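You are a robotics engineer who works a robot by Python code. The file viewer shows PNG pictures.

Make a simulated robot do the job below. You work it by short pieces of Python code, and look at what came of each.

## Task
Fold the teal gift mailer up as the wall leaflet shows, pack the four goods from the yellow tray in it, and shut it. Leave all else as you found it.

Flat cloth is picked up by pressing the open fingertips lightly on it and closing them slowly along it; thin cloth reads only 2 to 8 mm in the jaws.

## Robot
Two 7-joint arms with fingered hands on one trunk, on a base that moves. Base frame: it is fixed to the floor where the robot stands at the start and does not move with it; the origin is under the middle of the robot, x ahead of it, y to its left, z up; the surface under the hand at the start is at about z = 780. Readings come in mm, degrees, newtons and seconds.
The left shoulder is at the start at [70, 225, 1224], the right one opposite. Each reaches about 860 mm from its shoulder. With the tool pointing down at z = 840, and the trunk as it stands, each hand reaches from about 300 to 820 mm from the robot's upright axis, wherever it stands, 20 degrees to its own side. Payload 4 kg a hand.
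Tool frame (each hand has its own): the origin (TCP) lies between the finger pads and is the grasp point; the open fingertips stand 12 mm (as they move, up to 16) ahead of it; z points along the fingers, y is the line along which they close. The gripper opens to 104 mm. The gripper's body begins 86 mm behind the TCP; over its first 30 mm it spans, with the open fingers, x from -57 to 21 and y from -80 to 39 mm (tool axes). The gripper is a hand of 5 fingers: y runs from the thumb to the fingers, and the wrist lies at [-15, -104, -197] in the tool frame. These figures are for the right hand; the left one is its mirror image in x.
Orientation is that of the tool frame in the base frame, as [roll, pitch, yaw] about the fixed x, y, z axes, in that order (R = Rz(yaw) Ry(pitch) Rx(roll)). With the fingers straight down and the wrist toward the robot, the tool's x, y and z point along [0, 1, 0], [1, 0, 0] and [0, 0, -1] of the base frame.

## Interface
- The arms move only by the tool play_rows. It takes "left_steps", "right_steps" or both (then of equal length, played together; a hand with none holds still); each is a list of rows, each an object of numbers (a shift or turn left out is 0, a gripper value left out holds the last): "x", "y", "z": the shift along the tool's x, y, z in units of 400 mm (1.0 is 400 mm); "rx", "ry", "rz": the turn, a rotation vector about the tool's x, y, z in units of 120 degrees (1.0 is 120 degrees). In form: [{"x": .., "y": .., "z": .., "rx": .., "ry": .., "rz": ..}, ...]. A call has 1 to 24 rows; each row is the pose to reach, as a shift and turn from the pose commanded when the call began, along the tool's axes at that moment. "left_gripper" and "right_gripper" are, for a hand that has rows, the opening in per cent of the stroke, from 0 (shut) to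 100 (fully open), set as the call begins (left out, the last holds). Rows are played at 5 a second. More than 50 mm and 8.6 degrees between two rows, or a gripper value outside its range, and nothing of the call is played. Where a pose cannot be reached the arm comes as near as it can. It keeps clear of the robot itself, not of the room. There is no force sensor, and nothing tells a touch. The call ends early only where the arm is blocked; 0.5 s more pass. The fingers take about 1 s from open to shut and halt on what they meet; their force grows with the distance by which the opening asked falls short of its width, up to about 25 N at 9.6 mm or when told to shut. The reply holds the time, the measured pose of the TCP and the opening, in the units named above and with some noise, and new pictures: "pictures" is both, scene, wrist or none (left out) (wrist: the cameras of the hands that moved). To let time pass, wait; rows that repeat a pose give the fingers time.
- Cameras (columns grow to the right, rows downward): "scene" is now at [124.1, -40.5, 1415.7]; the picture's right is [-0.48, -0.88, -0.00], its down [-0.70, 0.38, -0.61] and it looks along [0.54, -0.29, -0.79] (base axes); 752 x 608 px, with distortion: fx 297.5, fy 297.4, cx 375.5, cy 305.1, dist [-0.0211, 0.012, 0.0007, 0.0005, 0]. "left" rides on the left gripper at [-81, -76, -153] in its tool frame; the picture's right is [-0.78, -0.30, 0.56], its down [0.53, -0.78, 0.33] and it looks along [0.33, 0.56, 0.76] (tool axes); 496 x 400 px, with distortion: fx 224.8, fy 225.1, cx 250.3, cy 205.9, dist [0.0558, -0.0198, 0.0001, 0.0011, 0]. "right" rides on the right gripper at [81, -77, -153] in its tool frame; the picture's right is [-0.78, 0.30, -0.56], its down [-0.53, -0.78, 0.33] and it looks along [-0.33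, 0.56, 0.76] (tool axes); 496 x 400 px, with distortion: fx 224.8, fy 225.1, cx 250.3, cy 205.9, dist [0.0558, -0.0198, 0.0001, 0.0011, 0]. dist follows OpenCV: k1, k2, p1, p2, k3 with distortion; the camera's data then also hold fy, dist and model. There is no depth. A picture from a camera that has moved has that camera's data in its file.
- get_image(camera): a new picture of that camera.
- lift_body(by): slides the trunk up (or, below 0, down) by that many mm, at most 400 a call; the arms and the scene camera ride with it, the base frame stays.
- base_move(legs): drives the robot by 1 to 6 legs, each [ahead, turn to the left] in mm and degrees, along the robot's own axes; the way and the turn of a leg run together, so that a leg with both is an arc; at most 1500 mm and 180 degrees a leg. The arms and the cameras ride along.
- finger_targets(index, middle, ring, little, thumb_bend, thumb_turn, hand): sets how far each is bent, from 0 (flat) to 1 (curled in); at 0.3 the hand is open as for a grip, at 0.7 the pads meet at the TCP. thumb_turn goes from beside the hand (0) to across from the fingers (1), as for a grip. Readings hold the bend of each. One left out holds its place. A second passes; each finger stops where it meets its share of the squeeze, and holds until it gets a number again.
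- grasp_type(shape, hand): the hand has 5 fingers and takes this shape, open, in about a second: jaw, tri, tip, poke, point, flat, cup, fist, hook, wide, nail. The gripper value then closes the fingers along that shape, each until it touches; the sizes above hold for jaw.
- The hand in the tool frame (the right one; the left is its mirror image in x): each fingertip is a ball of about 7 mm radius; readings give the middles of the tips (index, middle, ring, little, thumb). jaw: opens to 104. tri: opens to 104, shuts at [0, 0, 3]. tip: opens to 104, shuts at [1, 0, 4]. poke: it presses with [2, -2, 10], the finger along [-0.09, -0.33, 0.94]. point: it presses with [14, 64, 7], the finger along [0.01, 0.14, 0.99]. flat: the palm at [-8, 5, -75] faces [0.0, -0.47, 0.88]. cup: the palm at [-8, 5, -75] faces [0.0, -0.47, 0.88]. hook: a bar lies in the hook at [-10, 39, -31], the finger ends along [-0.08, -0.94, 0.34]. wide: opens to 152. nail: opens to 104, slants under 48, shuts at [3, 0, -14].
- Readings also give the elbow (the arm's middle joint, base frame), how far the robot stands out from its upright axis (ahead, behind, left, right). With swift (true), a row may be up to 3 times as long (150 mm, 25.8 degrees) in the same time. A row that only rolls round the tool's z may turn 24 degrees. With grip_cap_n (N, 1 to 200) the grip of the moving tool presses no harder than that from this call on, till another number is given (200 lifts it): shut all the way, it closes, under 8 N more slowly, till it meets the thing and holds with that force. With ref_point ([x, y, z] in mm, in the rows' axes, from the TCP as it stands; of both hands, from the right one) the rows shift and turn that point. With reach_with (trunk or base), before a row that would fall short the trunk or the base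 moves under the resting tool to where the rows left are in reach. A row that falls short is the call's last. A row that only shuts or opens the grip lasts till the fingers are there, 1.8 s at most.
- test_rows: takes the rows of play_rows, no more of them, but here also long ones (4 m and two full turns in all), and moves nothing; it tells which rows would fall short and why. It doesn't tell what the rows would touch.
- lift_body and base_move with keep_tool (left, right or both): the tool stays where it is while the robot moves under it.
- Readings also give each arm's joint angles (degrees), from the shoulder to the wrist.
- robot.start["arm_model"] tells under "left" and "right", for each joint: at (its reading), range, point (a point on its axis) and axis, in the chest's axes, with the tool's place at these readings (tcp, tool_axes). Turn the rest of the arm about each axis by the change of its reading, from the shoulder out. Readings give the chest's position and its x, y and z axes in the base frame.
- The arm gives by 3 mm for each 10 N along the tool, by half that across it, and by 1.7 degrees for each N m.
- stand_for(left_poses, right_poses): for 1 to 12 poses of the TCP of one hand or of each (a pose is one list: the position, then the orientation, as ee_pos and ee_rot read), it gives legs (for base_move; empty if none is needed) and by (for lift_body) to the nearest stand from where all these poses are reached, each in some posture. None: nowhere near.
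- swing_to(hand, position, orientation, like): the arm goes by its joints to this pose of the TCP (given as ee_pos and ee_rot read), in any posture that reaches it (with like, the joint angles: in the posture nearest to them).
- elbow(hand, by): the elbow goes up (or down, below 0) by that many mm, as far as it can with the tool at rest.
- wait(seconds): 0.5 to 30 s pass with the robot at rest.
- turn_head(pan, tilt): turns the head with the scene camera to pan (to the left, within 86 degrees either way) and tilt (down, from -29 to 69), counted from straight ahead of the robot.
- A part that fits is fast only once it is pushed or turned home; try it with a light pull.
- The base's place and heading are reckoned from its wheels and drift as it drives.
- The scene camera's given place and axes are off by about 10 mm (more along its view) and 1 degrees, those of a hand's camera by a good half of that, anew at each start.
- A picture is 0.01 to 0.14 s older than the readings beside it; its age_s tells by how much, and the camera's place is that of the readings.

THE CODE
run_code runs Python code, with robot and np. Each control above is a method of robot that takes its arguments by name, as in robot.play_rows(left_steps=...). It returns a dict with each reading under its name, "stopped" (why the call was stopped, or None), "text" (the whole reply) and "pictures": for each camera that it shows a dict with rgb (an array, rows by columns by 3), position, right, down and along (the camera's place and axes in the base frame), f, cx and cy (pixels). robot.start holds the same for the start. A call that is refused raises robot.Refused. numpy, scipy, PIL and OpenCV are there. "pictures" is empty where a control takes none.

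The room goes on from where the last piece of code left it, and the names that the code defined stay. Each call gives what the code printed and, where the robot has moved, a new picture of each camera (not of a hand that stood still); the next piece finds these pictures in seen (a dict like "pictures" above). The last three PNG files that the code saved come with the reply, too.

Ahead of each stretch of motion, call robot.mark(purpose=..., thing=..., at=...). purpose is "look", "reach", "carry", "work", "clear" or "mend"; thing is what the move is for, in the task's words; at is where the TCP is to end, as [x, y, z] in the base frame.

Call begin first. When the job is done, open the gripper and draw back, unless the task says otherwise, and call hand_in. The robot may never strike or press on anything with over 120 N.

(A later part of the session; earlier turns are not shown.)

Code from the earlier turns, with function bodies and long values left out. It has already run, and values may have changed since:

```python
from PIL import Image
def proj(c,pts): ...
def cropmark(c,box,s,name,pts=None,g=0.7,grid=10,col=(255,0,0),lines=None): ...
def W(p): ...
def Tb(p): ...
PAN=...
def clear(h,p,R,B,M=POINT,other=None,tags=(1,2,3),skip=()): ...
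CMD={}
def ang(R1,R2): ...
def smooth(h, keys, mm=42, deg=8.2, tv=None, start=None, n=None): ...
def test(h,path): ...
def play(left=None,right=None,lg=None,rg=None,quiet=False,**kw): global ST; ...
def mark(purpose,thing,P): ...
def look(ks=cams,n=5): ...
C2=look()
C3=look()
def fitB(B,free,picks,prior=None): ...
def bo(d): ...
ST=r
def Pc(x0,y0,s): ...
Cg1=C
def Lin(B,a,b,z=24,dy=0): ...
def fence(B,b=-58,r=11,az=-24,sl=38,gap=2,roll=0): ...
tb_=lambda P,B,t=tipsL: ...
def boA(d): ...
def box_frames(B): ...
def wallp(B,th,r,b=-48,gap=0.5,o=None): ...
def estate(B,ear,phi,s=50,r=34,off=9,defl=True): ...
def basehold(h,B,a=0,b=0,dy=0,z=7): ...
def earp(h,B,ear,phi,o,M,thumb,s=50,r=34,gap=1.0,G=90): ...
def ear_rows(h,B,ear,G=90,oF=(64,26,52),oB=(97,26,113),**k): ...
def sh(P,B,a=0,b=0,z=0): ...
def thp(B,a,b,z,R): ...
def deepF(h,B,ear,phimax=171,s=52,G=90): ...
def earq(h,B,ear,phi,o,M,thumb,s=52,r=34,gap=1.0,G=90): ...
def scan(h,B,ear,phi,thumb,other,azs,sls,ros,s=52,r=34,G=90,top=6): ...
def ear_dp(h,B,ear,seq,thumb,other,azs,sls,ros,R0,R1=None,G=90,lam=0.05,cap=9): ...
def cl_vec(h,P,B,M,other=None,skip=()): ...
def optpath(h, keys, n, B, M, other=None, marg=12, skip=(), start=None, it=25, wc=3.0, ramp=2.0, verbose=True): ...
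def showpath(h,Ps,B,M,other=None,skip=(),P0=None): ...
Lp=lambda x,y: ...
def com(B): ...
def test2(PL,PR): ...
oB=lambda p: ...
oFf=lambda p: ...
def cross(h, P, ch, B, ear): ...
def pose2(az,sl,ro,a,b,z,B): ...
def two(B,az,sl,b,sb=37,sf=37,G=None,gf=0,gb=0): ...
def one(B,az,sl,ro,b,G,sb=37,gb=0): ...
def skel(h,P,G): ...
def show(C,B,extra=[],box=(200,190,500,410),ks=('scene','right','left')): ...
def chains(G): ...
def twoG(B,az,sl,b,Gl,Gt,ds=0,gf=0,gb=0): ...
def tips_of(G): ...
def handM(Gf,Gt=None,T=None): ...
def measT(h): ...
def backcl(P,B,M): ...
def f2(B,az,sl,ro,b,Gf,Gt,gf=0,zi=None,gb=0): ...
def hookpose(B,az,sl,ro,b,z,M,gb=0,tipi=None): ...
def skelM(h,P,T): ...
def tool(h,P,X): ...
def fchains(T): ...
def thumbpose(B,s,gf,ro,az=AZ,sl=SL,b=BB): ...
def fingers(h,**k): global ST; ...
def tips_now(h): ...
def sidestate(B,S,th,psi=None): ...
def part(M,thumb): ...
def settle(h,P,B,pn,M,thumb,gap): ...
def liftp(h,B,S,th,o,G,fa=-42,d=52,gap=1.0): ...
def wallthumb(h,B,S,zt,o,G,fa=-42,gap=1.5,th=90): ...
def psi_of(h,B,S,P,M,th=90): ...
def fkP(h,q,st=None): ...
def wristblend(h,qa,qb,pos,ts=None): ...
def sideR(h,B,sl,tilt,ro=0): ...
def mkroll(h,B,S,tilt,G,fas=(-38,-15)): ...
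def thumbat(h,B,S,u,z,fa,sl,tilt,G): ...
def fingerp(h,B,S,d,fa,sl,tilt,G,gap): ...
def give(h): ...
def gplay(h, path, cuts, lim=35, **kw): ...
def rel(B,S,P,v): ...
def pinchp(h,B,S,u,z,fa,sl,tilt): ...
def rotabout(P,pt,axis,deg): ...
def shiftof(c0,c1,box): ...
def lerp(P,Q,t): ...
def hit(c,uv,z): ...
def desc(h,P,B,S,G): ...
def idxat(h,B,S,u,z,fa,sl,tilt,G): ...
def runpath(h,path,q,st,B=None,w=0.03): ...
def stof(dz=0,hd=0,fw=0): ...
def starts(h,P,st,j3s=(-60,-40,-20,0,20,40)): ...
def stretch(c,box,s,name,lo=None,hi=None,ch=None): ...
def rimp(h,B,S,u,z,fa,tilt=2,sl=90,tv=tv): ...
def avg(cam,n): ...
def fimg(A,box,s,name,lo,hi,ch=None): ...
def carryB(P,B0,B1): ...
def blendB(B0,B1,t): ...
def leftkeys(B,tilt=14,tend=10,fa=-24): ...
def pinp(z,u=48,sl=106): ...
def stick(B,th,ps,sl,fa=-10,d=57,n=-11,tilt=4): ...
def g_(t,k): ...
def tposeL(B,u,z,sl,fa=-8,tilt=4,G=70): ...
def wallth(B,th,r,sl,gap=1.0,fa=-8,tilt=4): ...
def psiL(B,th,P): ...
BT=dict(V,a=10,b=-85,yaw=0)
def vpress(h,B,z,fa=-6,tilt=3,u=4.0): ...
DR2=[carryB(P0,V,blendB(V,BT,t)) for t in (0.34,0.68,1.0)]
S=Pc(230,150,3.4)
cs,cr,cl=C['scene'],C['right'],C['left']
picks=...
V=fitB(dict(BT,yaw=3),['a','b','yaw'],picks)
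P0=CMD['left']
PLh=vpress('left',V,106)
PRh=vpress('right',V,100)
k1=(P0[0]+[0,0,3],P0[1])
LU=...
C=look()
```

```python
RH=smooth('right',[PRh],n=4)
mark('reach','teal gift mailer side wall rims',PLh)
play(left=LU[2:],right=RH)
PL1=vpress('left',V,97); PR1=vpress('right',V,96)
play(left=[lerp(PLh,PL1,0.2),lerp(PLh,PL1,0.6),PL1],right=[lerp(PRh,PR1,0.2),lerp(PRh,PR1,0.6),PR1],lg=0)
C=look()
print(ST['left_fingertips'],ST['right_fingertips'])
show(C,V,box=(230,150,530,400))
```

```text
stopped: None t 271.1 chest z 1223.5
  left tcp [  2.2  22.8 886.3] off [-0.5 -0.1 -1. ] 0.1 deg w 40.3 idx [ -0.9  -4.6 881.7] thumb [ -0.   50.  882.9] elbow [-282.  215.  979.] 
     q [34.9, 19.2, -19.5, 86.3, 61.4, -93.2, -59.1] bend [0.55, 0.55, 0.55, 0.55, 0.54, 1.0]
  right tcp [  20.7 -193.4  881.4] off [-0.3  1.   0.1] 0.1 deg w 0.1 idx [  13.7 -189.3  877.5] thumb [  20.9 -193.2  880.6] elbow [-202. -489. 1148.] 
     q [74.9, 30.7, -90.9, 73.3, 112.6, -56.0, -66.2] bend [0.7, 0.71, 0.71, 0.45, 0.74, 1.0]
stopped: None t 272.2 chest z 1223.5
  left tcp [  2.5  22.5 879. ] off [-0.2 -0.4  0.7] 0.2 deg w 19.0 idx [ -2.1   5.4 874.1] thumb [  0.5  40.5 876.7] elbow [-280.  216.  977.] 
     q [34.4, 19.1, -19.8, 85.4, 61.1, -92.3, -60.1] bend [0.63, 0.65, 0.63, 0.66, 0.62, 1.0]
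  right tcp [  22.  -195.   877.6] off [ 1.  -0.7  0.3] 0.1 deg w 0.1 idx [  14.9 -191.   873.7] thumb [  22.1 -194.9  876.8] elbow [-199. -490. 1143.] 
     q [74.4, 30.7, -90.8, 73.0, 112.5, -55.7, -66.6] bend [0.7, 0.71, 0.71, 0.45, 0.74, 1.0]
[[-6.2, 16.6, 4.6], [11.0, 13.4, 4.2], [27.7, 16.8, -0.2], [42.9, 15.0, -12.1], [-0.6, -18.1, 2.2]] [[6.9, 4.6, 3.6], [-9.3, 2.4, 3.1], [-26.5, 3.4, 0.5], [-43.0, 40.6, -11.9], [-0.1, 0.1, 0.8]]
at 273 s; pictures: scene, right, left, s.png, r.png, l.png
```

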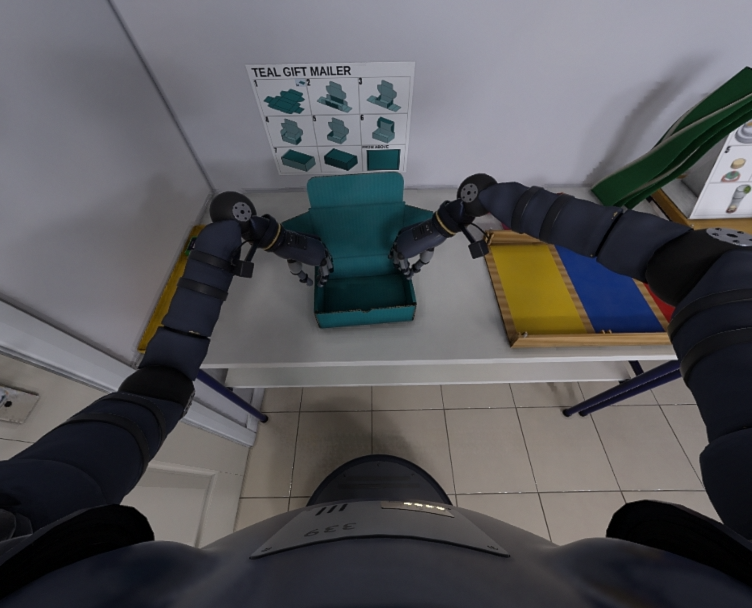

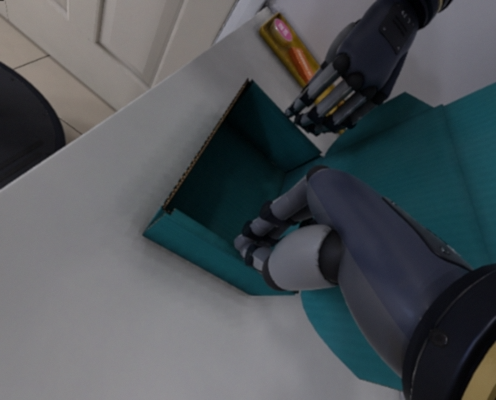

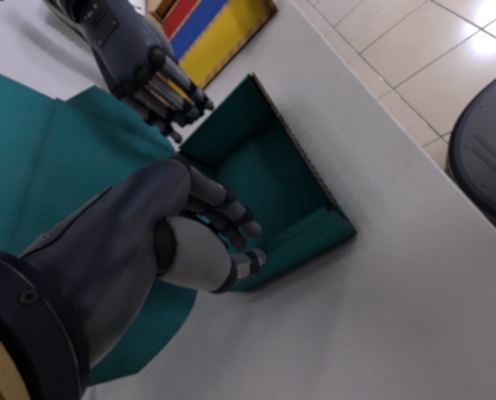

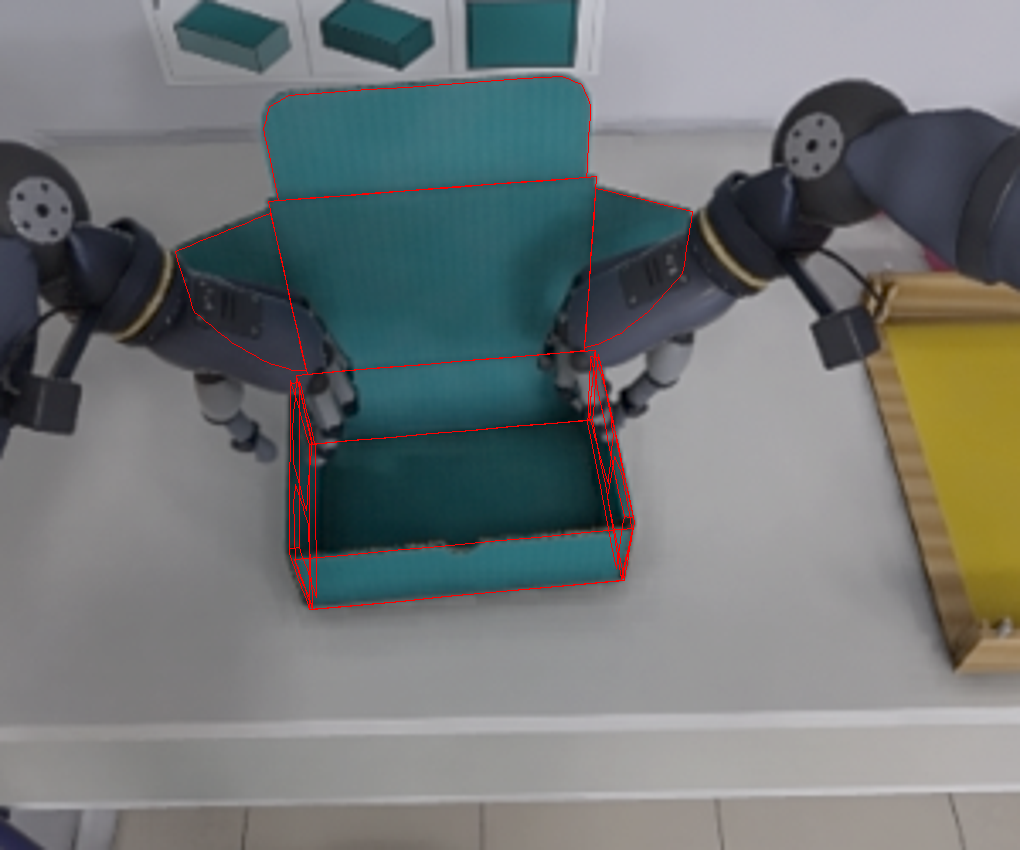

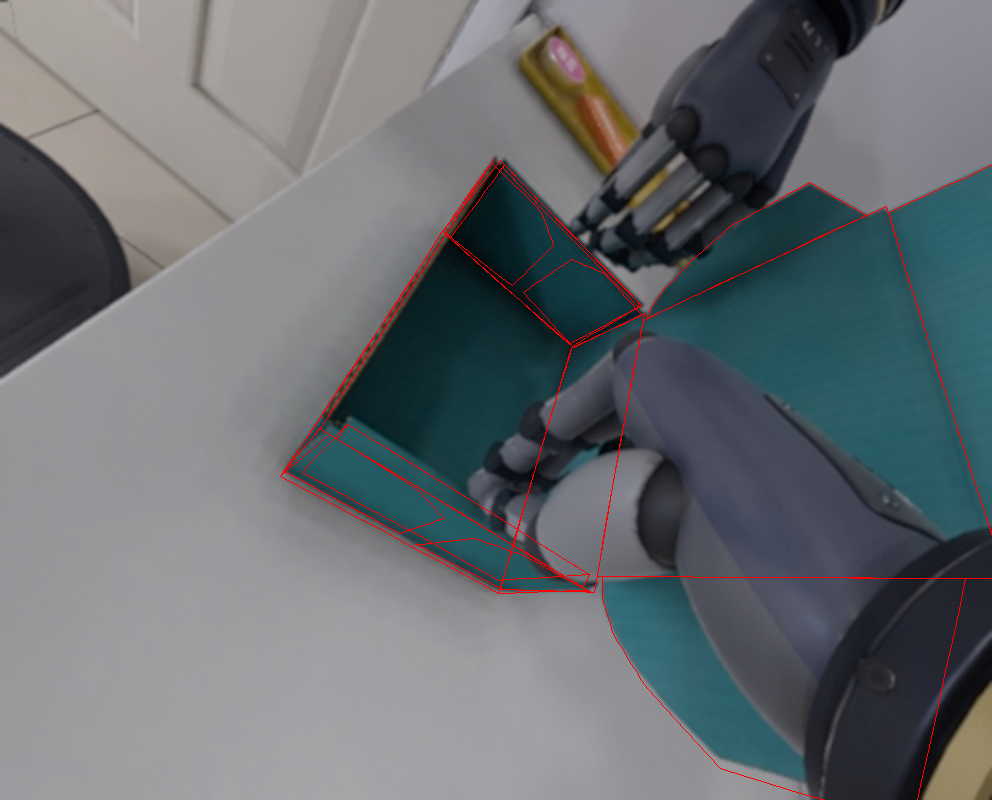

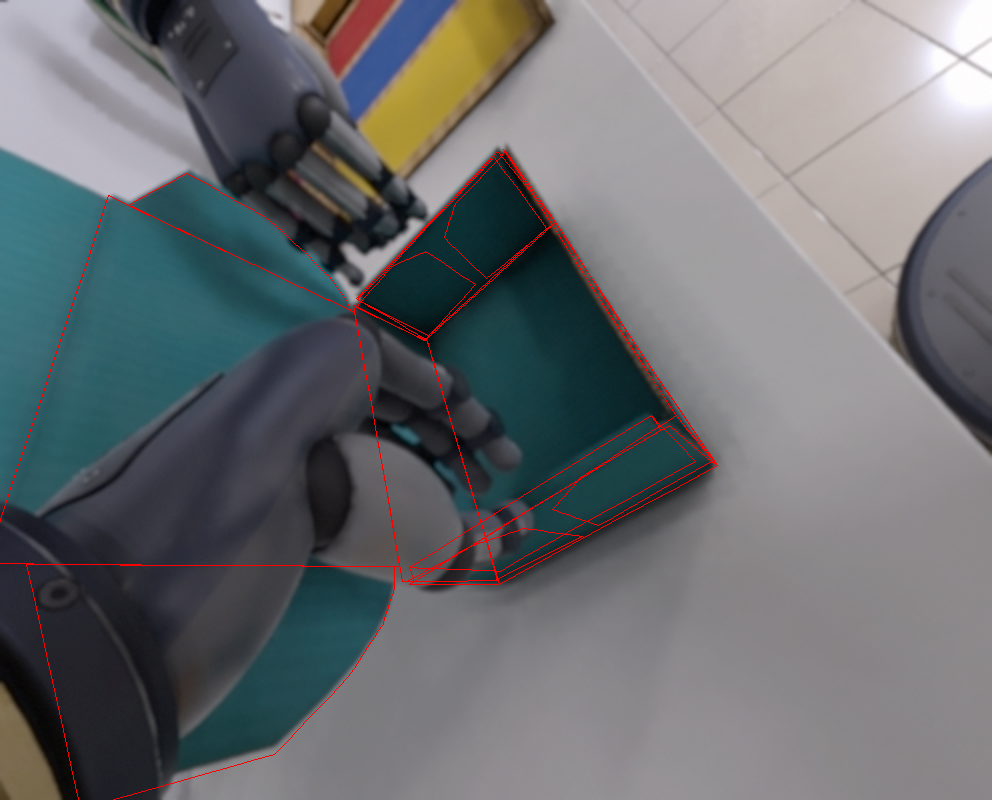

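```python
def both(zl,zr,ul=2.5,ur=2.0,n=2):
    PL=vpress('left',V,zl,u=ul); PR=vpress('right',V,zr,u=ur)
    play(left=[lerp(CMD['left'],PL,(i+1)/n) for i in range(n)],right=[lerp(CMD['right'],PR,(i+1)/n) for i in range(n)])
    print('give',give('left'),give('right')); print(ST['left_fingertips'],ST['right_fingertips'])
mark('work','teal gift mailer side wall rims',vpress('left',V,80))
both(91,91)
```

```text
stopped: None t 273.6 chest z 1223.5
  left tcp [  2.7  24.6 872.6] off [0.1 0.2 0.3] 0.2 deg w 0.3 idx [ -2.8  19.7 868.8] thumb [  4.8  24.4 872.4] elbow [-287.  217.  974.] 
     q [33.8, 19.3, -19.8, 85.2, 61.1, -91.7, -60.7] bend [0.7, 0.72, 0.71, 0.71, 0.74, 1.0]
  right tcp [  21.4 -196.3  871.8] off [ 0.3  0.  -0.5] 0.1 deg w 0.1 idx [  14.4 -192.3  867.9] thumb [  21.6 -196.2  871. ] elbow [-202. -489. 1141.] 
     q [73.8, 30.7, -90.8, 72.7, 112.3, -55.5, -67.1] bend [0.7, 0.71, 0.71, 0.45, 0.74, 1.0]
give 1.8546193970013105 2.338462938394014
[[-6.1, 4.4, 3.5], [12.8, 0.7, 3.3], [27.6, 3.6, 0.5], [42.7, 5.6, -12.3], [2.1, 0.4, 0.3]] [[6.9, 4.6, 3.6], [-9.3, 2.4, 3.1], [-26.5, 3.4, 0.5], [-43.0, 40.6, -11.9], [-0.1, 0.1, 0.8]]
at 274 s; pictures: scene, right, left
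```

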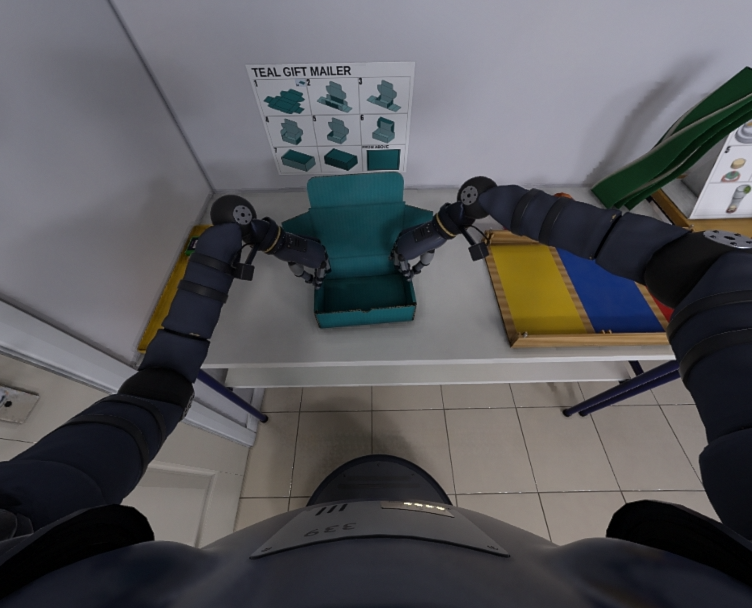

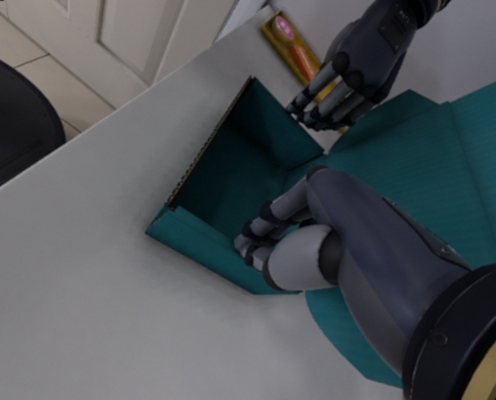

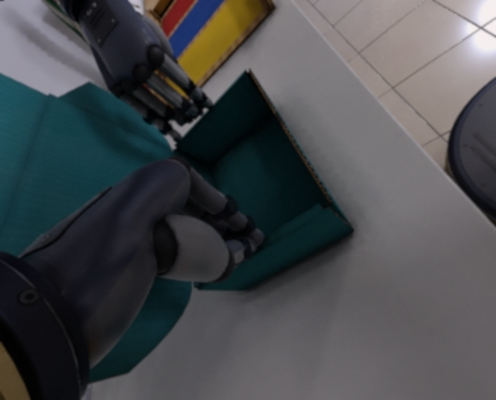

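```python
Cpre=look(n=8)
both(81,82,n=2)
C=look(n=8)
show(C,V,box=(230,150,530,400),ks=('scene',))
def pair(c0,c1,box,s,name,g=0.55):
    a=cropmark(c0,box,s,None,grid=0,g=g); b=cropmark(c1,box,s,None,grid=0,g=g)
    im=Image.new('RGB',(a.width*2+6,a.height)); im.paste(a,(0,0)); im.paste(b,(a.width+6,0)); im.save(name)
pair(Cpre['right'],C['right'],(135,60,335,305),3.2,'r.png')
pair(Cpre['left'],C['left'],(165,55,365,300),3.2,'l.png')
```

```text
stopped: None t 274.5 chest z 1223.6
  left tcp [  1.8  23.5 867.6] off [-0.8 -0.9  5.3] 0.6 deg w 0.3 idx [ -3.6  18.6 863.8] thumb [  4.   23.3 867.4] elbow [-286.  215.  971.] 
     q [33.5, 19.2, -19.9, 84.6, 61.0, -90.7, -61.6] bend [0.7, 0.72, 0.71, 0.71, 0.75, 1.0]
  right tcp [  19.9 -195.6  868.8] off [-1.2  0.7  5.5] 0.5 deg w 0.1 idx [  13.  -193.2  864.2] thumb [  20.6 -196.7  867.2] elbow [-200. -489. 1140.] 
     q [73.2, 30.3, -90.4, 71.9, 112.3, -55.3, -67.7] bend [0.7, 0.71, 0.71, 0.45, 0.74, 1.0]
give 18.983161978894806 20.100698371916014
[[-6.1, 4.4, 3.5], [13.9, 1.7, 2.5], [27.6, 3.6, 0.5], [42.7, 5.6, -12.3], [2.1, 0.4, 0.3]] [[7.0, 3.0, 4.2], [-9.3, 2.4, 3.1], [-27.1, 2.9, 1.3], [-43.0, 40.6, -11.9], [-0.5, -1.1, 1.6]]
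at 275 s; pictures: scene, left, s.png, r.png, l.png
```

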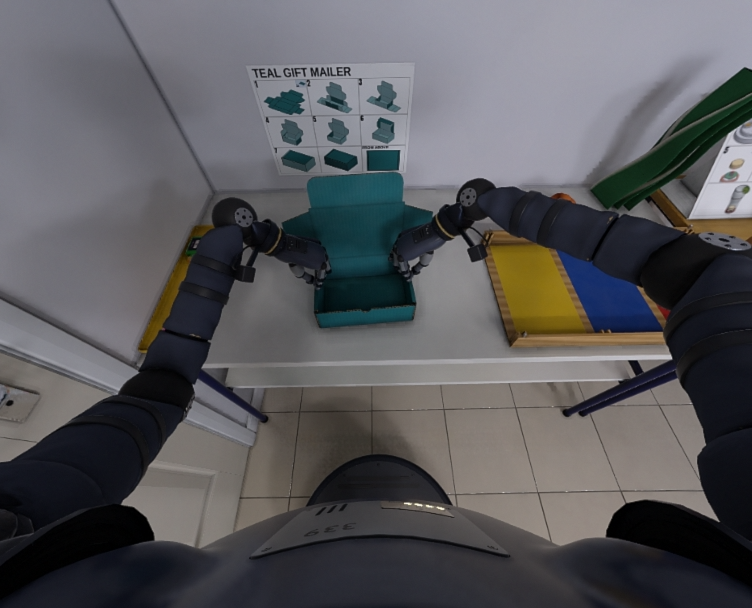

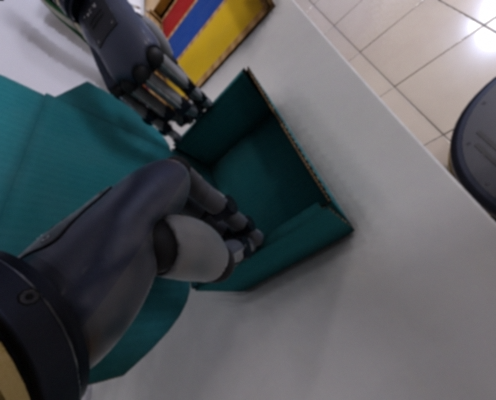

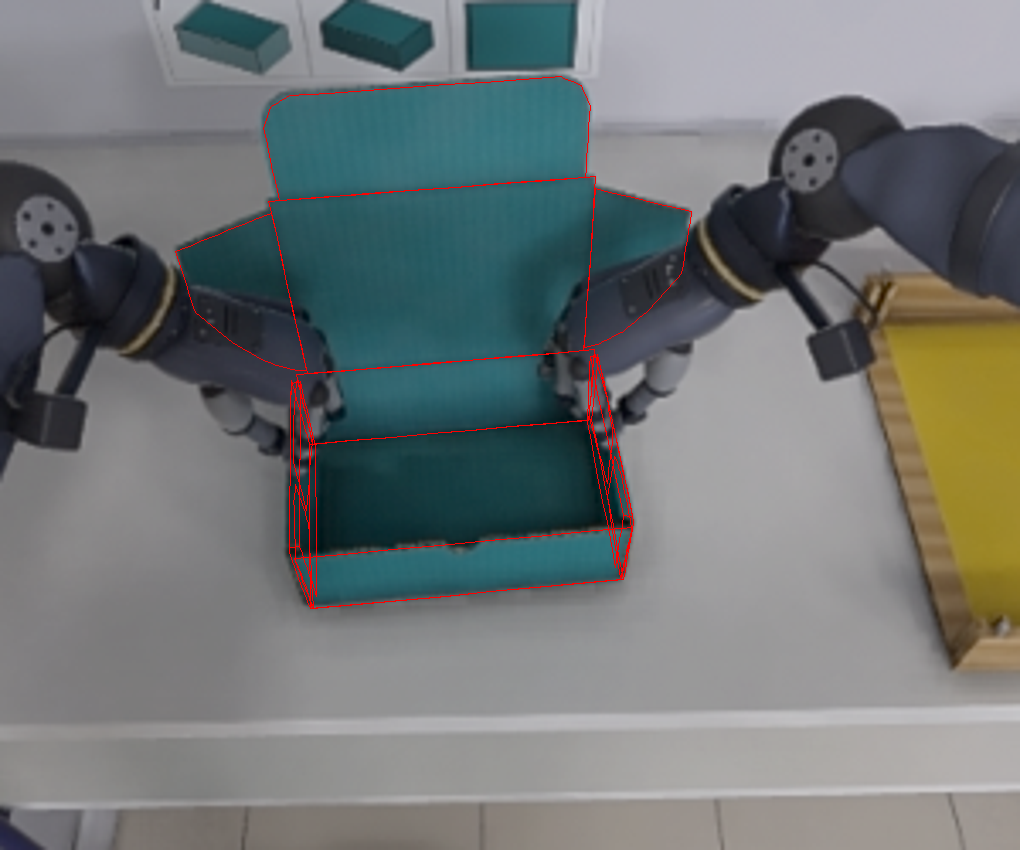

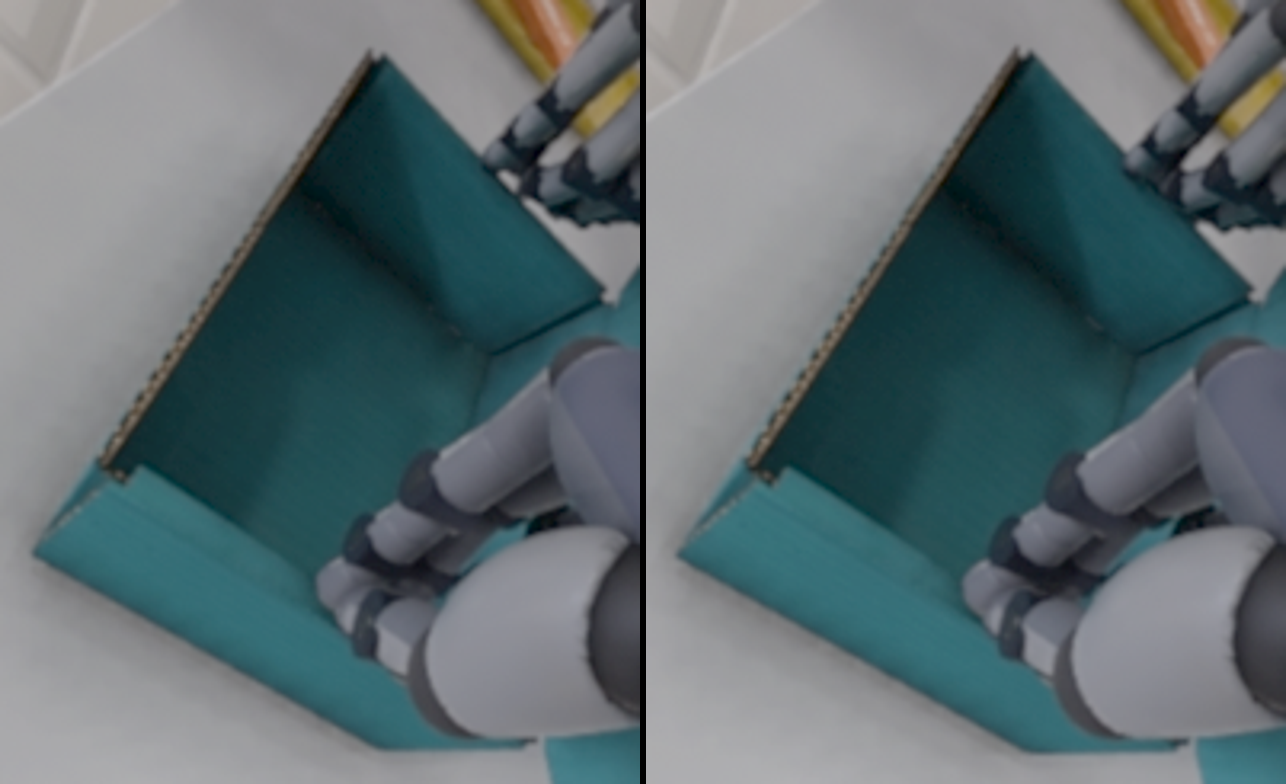

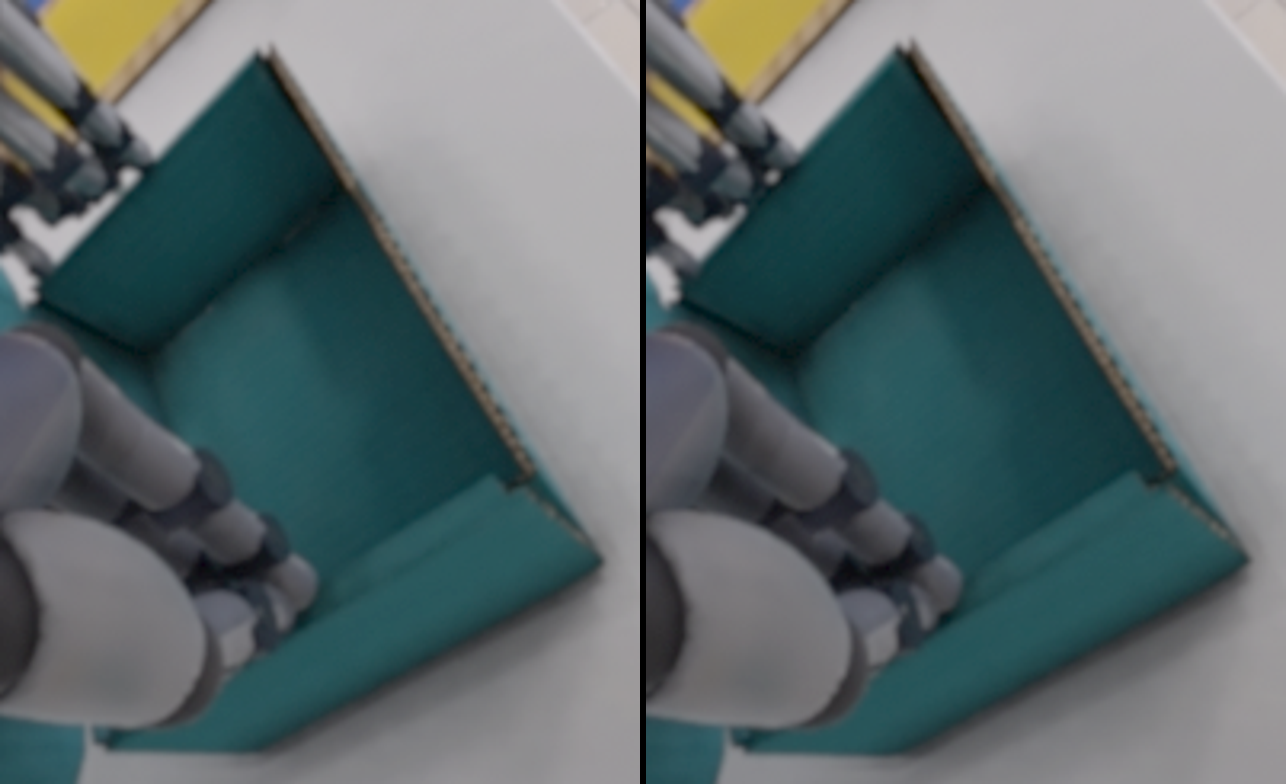

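```python
Ar=avg('right',24); Al=avg('left',24)
fimg(Ar,(215,100,305,185),11,'r.png',5,85)
fimg(Al,(195,100,285,185),11,'l.png',5,85)
print(PAN['inL'][3],PAN['rimL'][3],PAN['outL'][3])
```

```text
[(-71, 196), (71, 196), (67.5, 268.5), (-67.5, 268.5)] [(-71, 189), (71, 189), (71, 196), (-71, 196)] [(-74.5, 113), (74.5, 113), (74.5, 189), (-74.5, 189)]
at 275 s; pictures: r.png, l.png
```

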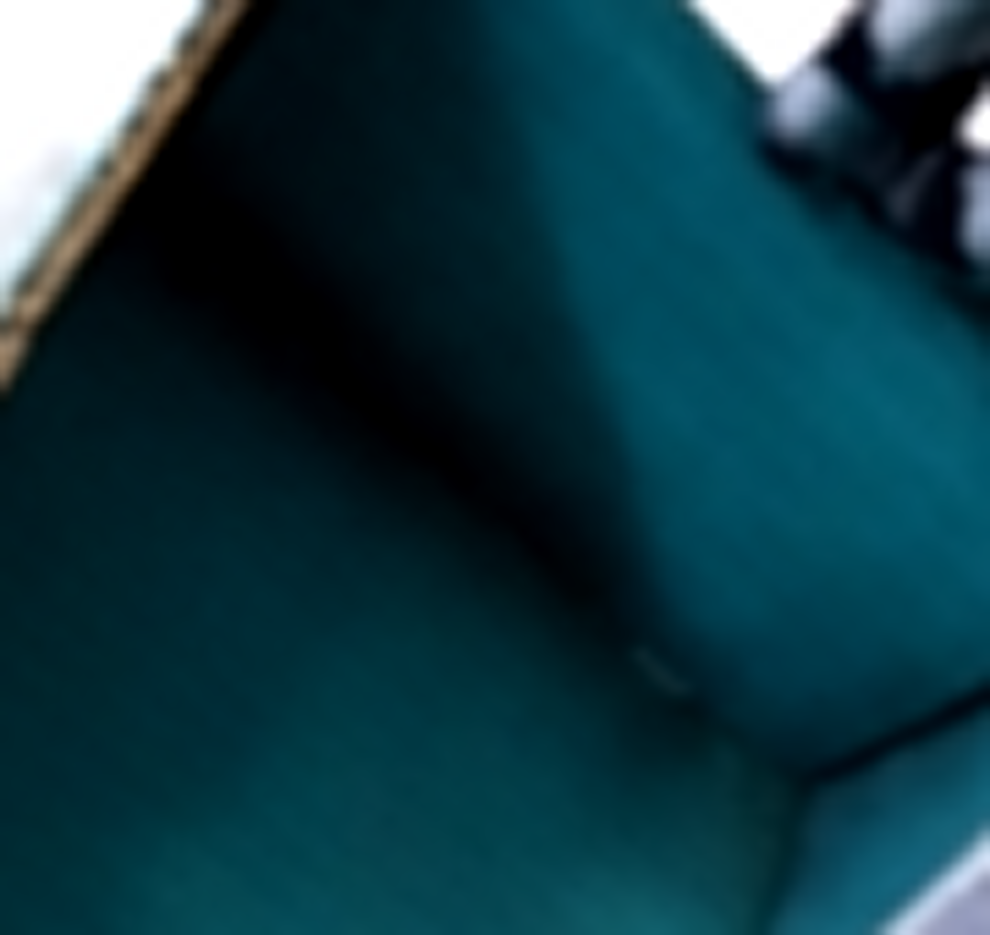

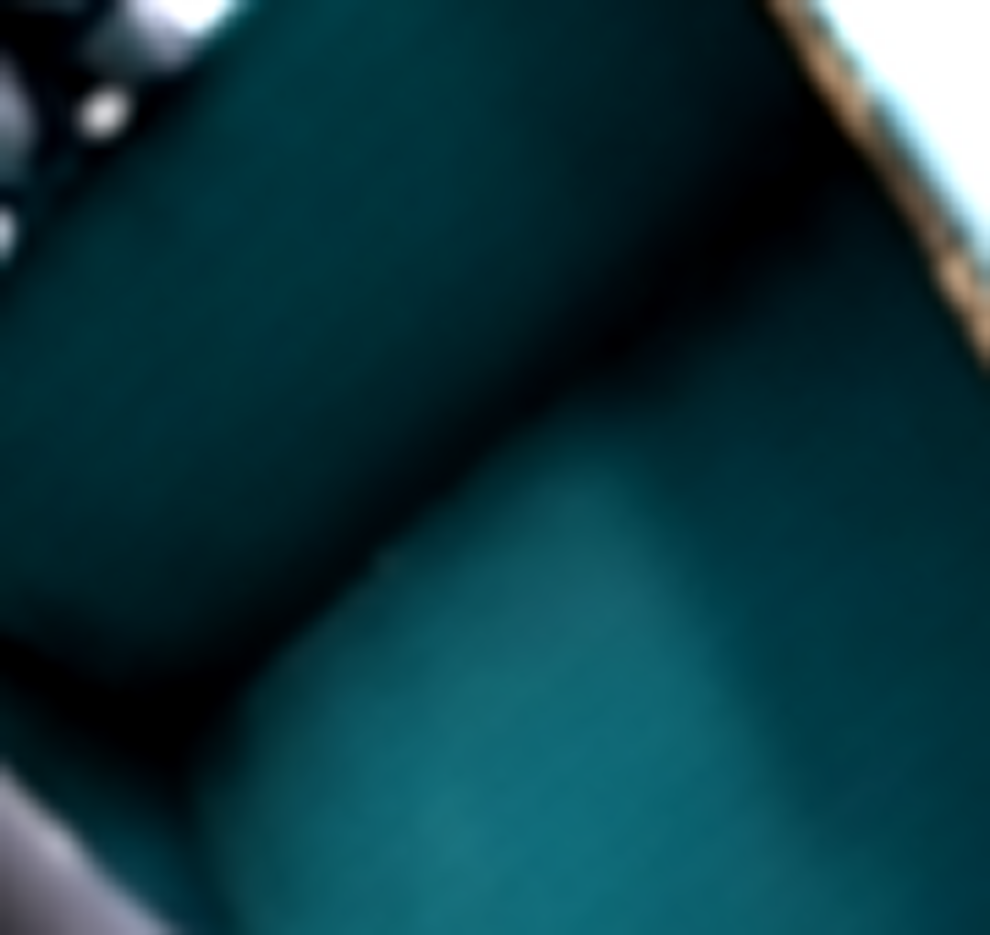

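```python
both(76,77,n=1)
print(ST['text'][:300])
C=look(n=8)
pair(Cpre['right'],C['right'],(135,60,335,305),3.2,'r.png')
pair(Cpre['left'],C['left'],(165,55,365,300),3.2,'l.png')
```

```text
stopped: None t 275.2 chest z 1224.6
  left tcp [  1.7  23.6 867.3] off [-0.9 -0.8 10. ] 0.9 deg w 0.3 idx [ -3.8  18.7 863.4] thumb [  3.9  23.3 867.1] elbow [-286.  217.  974.] 
     q [33.4, 19.2, -19.9, 84.4, 60.9, -90.4, -61.9] bend [0.7, 0.72, 0.71, 0.71, 0.75, 1.0]
  right tcp [  19.5 -193.7  869.9] off [-1.7  2.7 11.6] 0.6 deg w 0.1 idx [  13.6 -192.   865.5] thumb [  21.5 -196.7  868.1] elbow [-199. -487. 1138.] 
     q [72.9, 30.3, -90.3, 71.9, 112.3, -55.2, -67.8] bend [0.71, 0.72, 0.71, 0.45, 0.7, 1.0]
give 33.948802102262846 43.63231563166631
[[-6.1, 4.4, 3.5], [13.9, 1.7, 2.5], [27.6, 3.6, 0.5], [42.7, 5.6, -12.3], [2.1, 0.4, 0.3]] [[5.9, 2.1, 4.1], [-11.4, 1.2, 3.3], [-26.9, 2.1, 0.7], [-43.0, 40.6, -11.9], [-1.7, -3.2, 1.9]]
time_s: 275.2
left_ee_pos: [560.3, -256.4, 867.3]
left_ee_rot: [179.6, -3.8, -17.9]
left_grip_width: 0.3
left_shape: wide
left_bend: [0.7, 0.72, 0.71, 0.71, 0.75, 1.0]
left_fingertips: [[-6.1, 4.4, 3.5], [13.9, 1.7, 2.5], [27.6, 3.6, 0.5], [42.7, 5.6, -12.3], [2.1, 0.4, 0.3]]
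left_joint angles: [33.
at 275 s; pictures: scene, r.png, l.png
```

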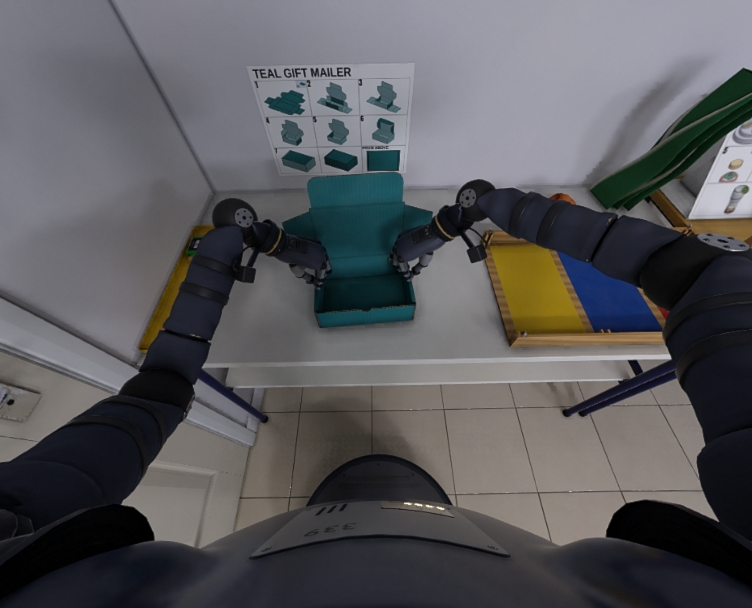

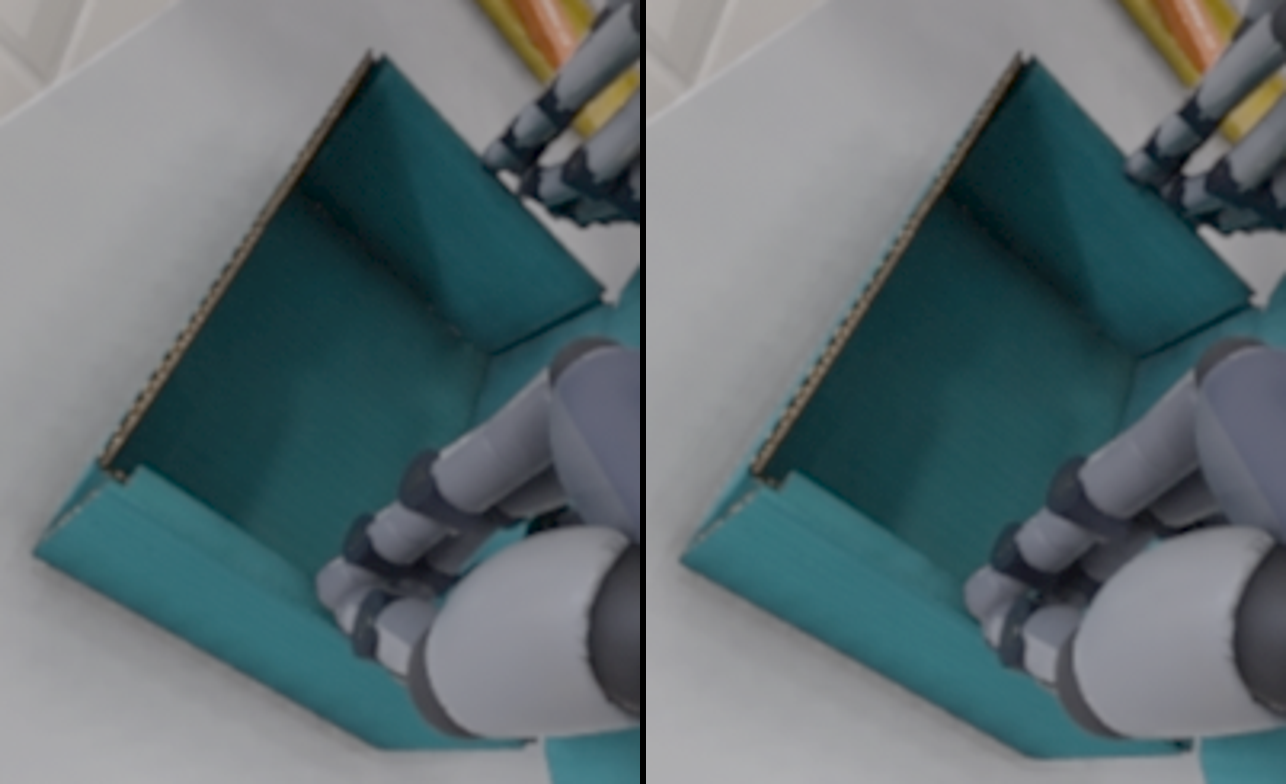

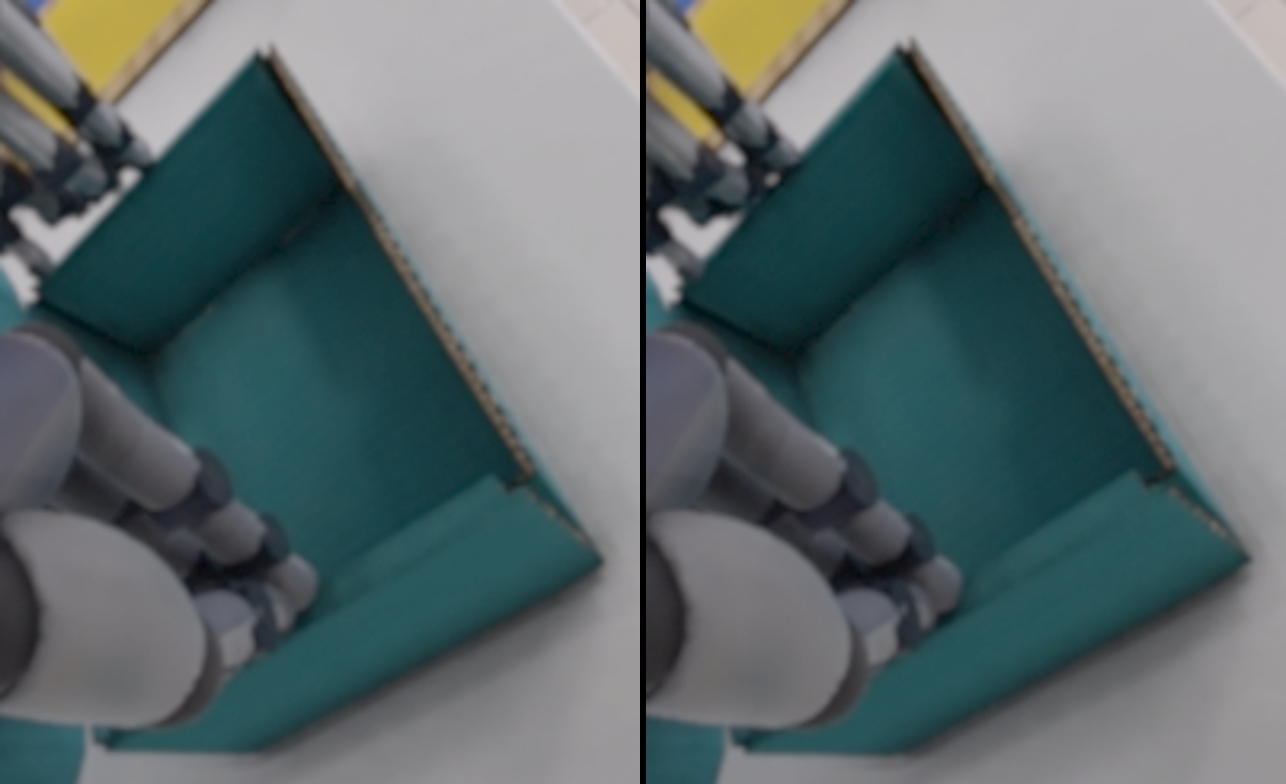

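```python
views=[]
def scan(name,o,d=0):
    if isinstance(o,dict):
        if 'rgb' in o and 'position' in o: views.append((name,o))
        elif d<2:
            for k,v in o.items():
                if isinstance(v,dict): scan(f'{name}[{k!r}]',v,d+1)
for k,v in list(globals().items()):
    if k not in('views',) and isinstance(v,dict) and not k.startswith('__'): scan(k,v)
G0=W(np.array([[-78,383,795],[15,362,795],[210,348,795],[205,412,795]]))
seenids=set()
for n,c in views:
    if id(c) in seenids: continue
    seenids.add(id(c))
    try:
        uv=proj(c,G0); h,w=np.asarray(c['rgb']).shape[:2]
        ok=[(0<u<w and 0<v<h) for u,v in uv]
        d=np.linalg.norm(G0-np.array(c['position']),axis=1)/c['f']
        if any(ok): print(n,w,ok,np.round(d,1),np.round(Tb(c['position'])))
    except Exception as e: print(n,'err',e)
```

```text
seen['scene'] 752 [np.True_, np.True_, np.True_, np.True_] [2.9 3.  3.3 3.4] [-424. -111. 1411.]
seen['right'] 496 [np.True_, np.True_, np.True_, np.True_] [3.1 3.  3.2 3.4] [ -62. -279. 1016.]
S0['scene'] 752 [np.True_, np.True_, np.True_, np.True_] [2.7 2.9 3.3 3.3] [-484.   56. 1416.]
S0['left'] 496 [np.True_, np.True_, np.True_, np.True_] [2.6 2.6 2.8 3. ] [ -95.   70. 1283.]
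C0['scene'] 752 [np.True_, np.True_, np.True_, np.True_] [2.9 3.  3.3 3.4] [-412. -110. 1411.]
C0['right'] 496 [np.True_, np.True_, np.True_, np.True_] [2.8 2.9 3.4 3.6] [-312. -185.  918.]
Sa 752 [np.True_, np.True_, np.True_, np.True_] [2.8 2.9 3.4 3.4] [-490.    5. 1416.]
S1['scene'] 752 [np.True_, np.True_, np.True_, np.True_] [2.7 2.9 3.3 3.3] [-484.   45. 1410.]
S1['left'] 496 [np.True_, np.True_, np.True_, np.True_] [3.2 3.1 3.4 3.6] [-125. -129. 1284.]
C1['scene'] 752 [np.True_, np.True_, np.True_, np.True_] [2.9 3.  3.3 3.4] [-412. -110. 1411.]
C1['right'] 496 [np.True_, np.True_, np.True_, np.True_] [2.8 2.9 3.4 3.6] [-312. -185.  918.]
C['scene'] 752 [np.True_, np.True_, np.True_, np.True_] [2.9 3.  3.3 3.4] [-416. -110. 1412.]
C['right'] 496 [np.True_, np.True_, np.True_, np.True_] [3.1 3.  3.2 3.4] [ -65. -279. 1020.]
C2['scene'] 752 [np.True_, np.True_, np.True_, np.True_] [2.6 2.7 3.  3.1] [-379.   47. 1409.]
C2['left'] 496 [np.False_, np.True_, np.True_, np.True_] [3.2 3.1 3.2 3.4] [ -28. -128. 1283.]
C3['scene'] 752 [np.True_, np.True_, np.True_, np.True_] [2.6 2.7 3.  3.1] [-379.   47. 1409.]
C3['left'] 496 [np.False_, np.True_, np.True_, np.True_] [3.2 3.1 3.2 3.4] [ -28. -128. 1283.]
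C4['scene'] 752 [np.True_, np.True_, np.True_, np.True_] [2.6 2.7 3.  3.1] [-379.   47. 1409.]
C4['left'] 496 [np.False_, np.True_, np.True_, np.True_] [2.5 2.5 2.7 2.9] [ -77. -101. 1095.]
C4['right'] 496 [np.True_, np.True_, np.True_, np.True_] [3.6 3.4 3.4 3.6] [ 110. -374.  993.]
C5['scene'] 752 [np.True_, np.True_, np.True_, np.True_] [2.6 2.7 3.  3.1] [-381.   48. 1409.]
C5['left'] 496 [np.False_, np.True_, np.True_, np.True_] [2.2 2.2 2.5 2.7] [-109.  -86.  947.]
C5['right'] 496 [np.True_, np.True_, np.True_, np.True_] [3.5 3.3 3.3 3.6] [ 120. -369.  940.]
C6['scene'] 752 [np.True_, np.True_, np.True_, np.True_] [2.6 2.7 3.  3.1] [-377.   47. 1411.]
C6['left'] 496 [np.False_, np.True_, np.True_, np.True_] [2.2 2.2 2.6 2.8] [-143.  -85.  926.]
C7['scene'] 752 [np.True_, np.True_, np.True_, np.True_] [2.6 2.7 3.  3.1] [-378.   47. 1411.]
C7['left'] 496 [np.True_, np.True_, np.True_, np.True_] [2.3 2.4 3.  3.1] [-280.  -86.  907.]
C7['right'] 496 [np.True_, np.True_, np.True_, np.True_] [3.5 3.4 3.3 3.6] [ 120. -370.  941.]
C8['scene'] 752 [np.True_, np.True_, np.True_, np.True_] [2.6 2.7 3.  3.1] [-378.   47. 1412.]
C8['left'] 496 [np.True_, np.True_, np.True_, np.True_] [2.3 2.4 2.8 3. ] [-230.  -86.  947.]
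C8['right'] 496 [np.True_, np.True_, np.True_, np.True_] [3.1 3.  3.1 3.3] [ -12. -273.  989.]
C9['scene'] 752 [np.True_, np.True_, np.True_, np.True_] [2.6 2.7 3.  3.1] [-379.   48. 1411.]
C9['left'] 496 [np.True_, np.True_, np.True_, np.True_] [2.2 2.1 2.4 2.7] [-100.  -79.  946.]
C9['right'] 496 [np.True_, np.True_, np.True_, np.True_] [2.9 2.9 3.4 3.6] [-283. -216.  919.]
cr 496 [np.True_, np.True_, np.True_, np.True_] [3.1 3.  3.2 3.5] [ -86. -271. 1036.]
Ca['scene'] 752 [np.True_, np.True_, np.True_, np.True_] [2.6 2.7 3.  3.1] [-378.   47. 1411.]
Ca['left'] 496 [np.True_, np.True_, np.True_, np.True_] [2.1 2.2 2.6 2.8] [-174.  -64.  947.]
Ca['right'] 496 [np.True_, np.True_, np.True_, np.True_] [2.9 2.9 3.3 3.5] [-226. -227.  972.]
Cb['scene'] 752 [np.True_, np.True_, np.True_, np.True_] [2.9 3.  3.3 3.4] [-411. -110. 1411.]
Cb['right'] 496 [np.False_, np.True_, np.True_, np.True_] [2.7 2.8 3.3 3.5] [-267. -188.  935.]
Cbefore 752 [np.True_, np.True_, np.True_, np.True_] [2.6 2.7 3.  3.1] [-377.   47. 1411.]
Cfree['scene'] 752 [np.True_, np.True_, np.True_, np.True_] [2.9 3.  3.3 3.4] [-412. -110. 1411.]
Cfree['left'] 496 [np.True_, np.True_, np.True_, np.True_] [2.4 2.4 2.9 3.1] [-214. -100.  987.]
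Cfree['right'] 496 [np.True_, np.True_, np.True_, np.True_] [3.8 3.8 4.  4.3] [-216. -430.  982.]
Cg1['scene'] 752 [np.True_, np.True_, np.True_, np.True_] [2.9 3.  3.3 3.4] [-411. -110. 1411.]
Cg1['left'] 496 [np.False_, np.True_, np.True_, np.True_] [1.5 1.5 2.  2.2] [-133.  155. 1029.]
Cg1['right'] 496 [np.True_, np.True_, np.True_, np.True_] [3.7 3.6 3.6 3.9] [  56. -434.  902.]
Cmax['scene'] 752 [np.True_, np.True_, np.True_, np.True_] [2.9 3.  3.3 3.4] [-412. -110. 1411.]
Cmax['right'] 496 [np.True_, np.True_, np.False_, np.False_] [2.7 2.6 2.7 3. ] [   1. -169. 1045.]
Cx['left'] 496 [np.False_, np.False_, np.True_, np.True_] [2.3 2.3 2.7 2.9] [-174.  -95.  945.]
cs 752 [np.True_, np.True_, np.True_, np.True_] [2.9 3.  3.3 3.4] [-411. -110. 1411.]
Cpre['scene'] 752 [np.True_, np.True_, np.True_, np.True_] [2.9 3.  3.3 3.4] [-411. -110. 1411.]
Cpre['right'] 496 [np.True_, np.True_, np.True_, np.True_] [3.1 3.  3.2 3.4] [ -62. -279. 1024.]
at 275 s; pictures: none, as the robot has not moved
```

```python
def autobox(c,P,m=25):
    uv=proj(c,W(np.array(P,float))); h,w=np.asarray(c['rgb']).shape[:2]
    return (int(max(0,uv[:,0].min()-m)),int(max(0,uv[:,1].min()-m)),int(min(w,uv[:,0].max()+m)),int(min(h,uv[:,1].max()+m)))
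TR=[[-122,305,809],[-122,450,809],[300,450,809],[300,305,809],[-122,305,778]]
for n,c,nm in (('C2s',C2['scene'],'s.png'),('Cg1',Cg1['left'],'l.png'),('C3l',C3['left'],'r.png')):
    bx=autobox(c,TR,12); s=min(1100/(bx[2]-bx[0]),1000/(bx[3]-bx[1])); s=float(np.floor(s)); print(n,bx,s)
    cropmark(c,bx,s,nm,grid=0,g=0.7)
```

```text
C2s (180, 213, 300, 376) 6.0
Cg1 (93, 172, 305, 400) 4.0
C3l (151, 236, 248, 400) 6.0
at 275 s; pictures: s.png, l.png, r.png
```

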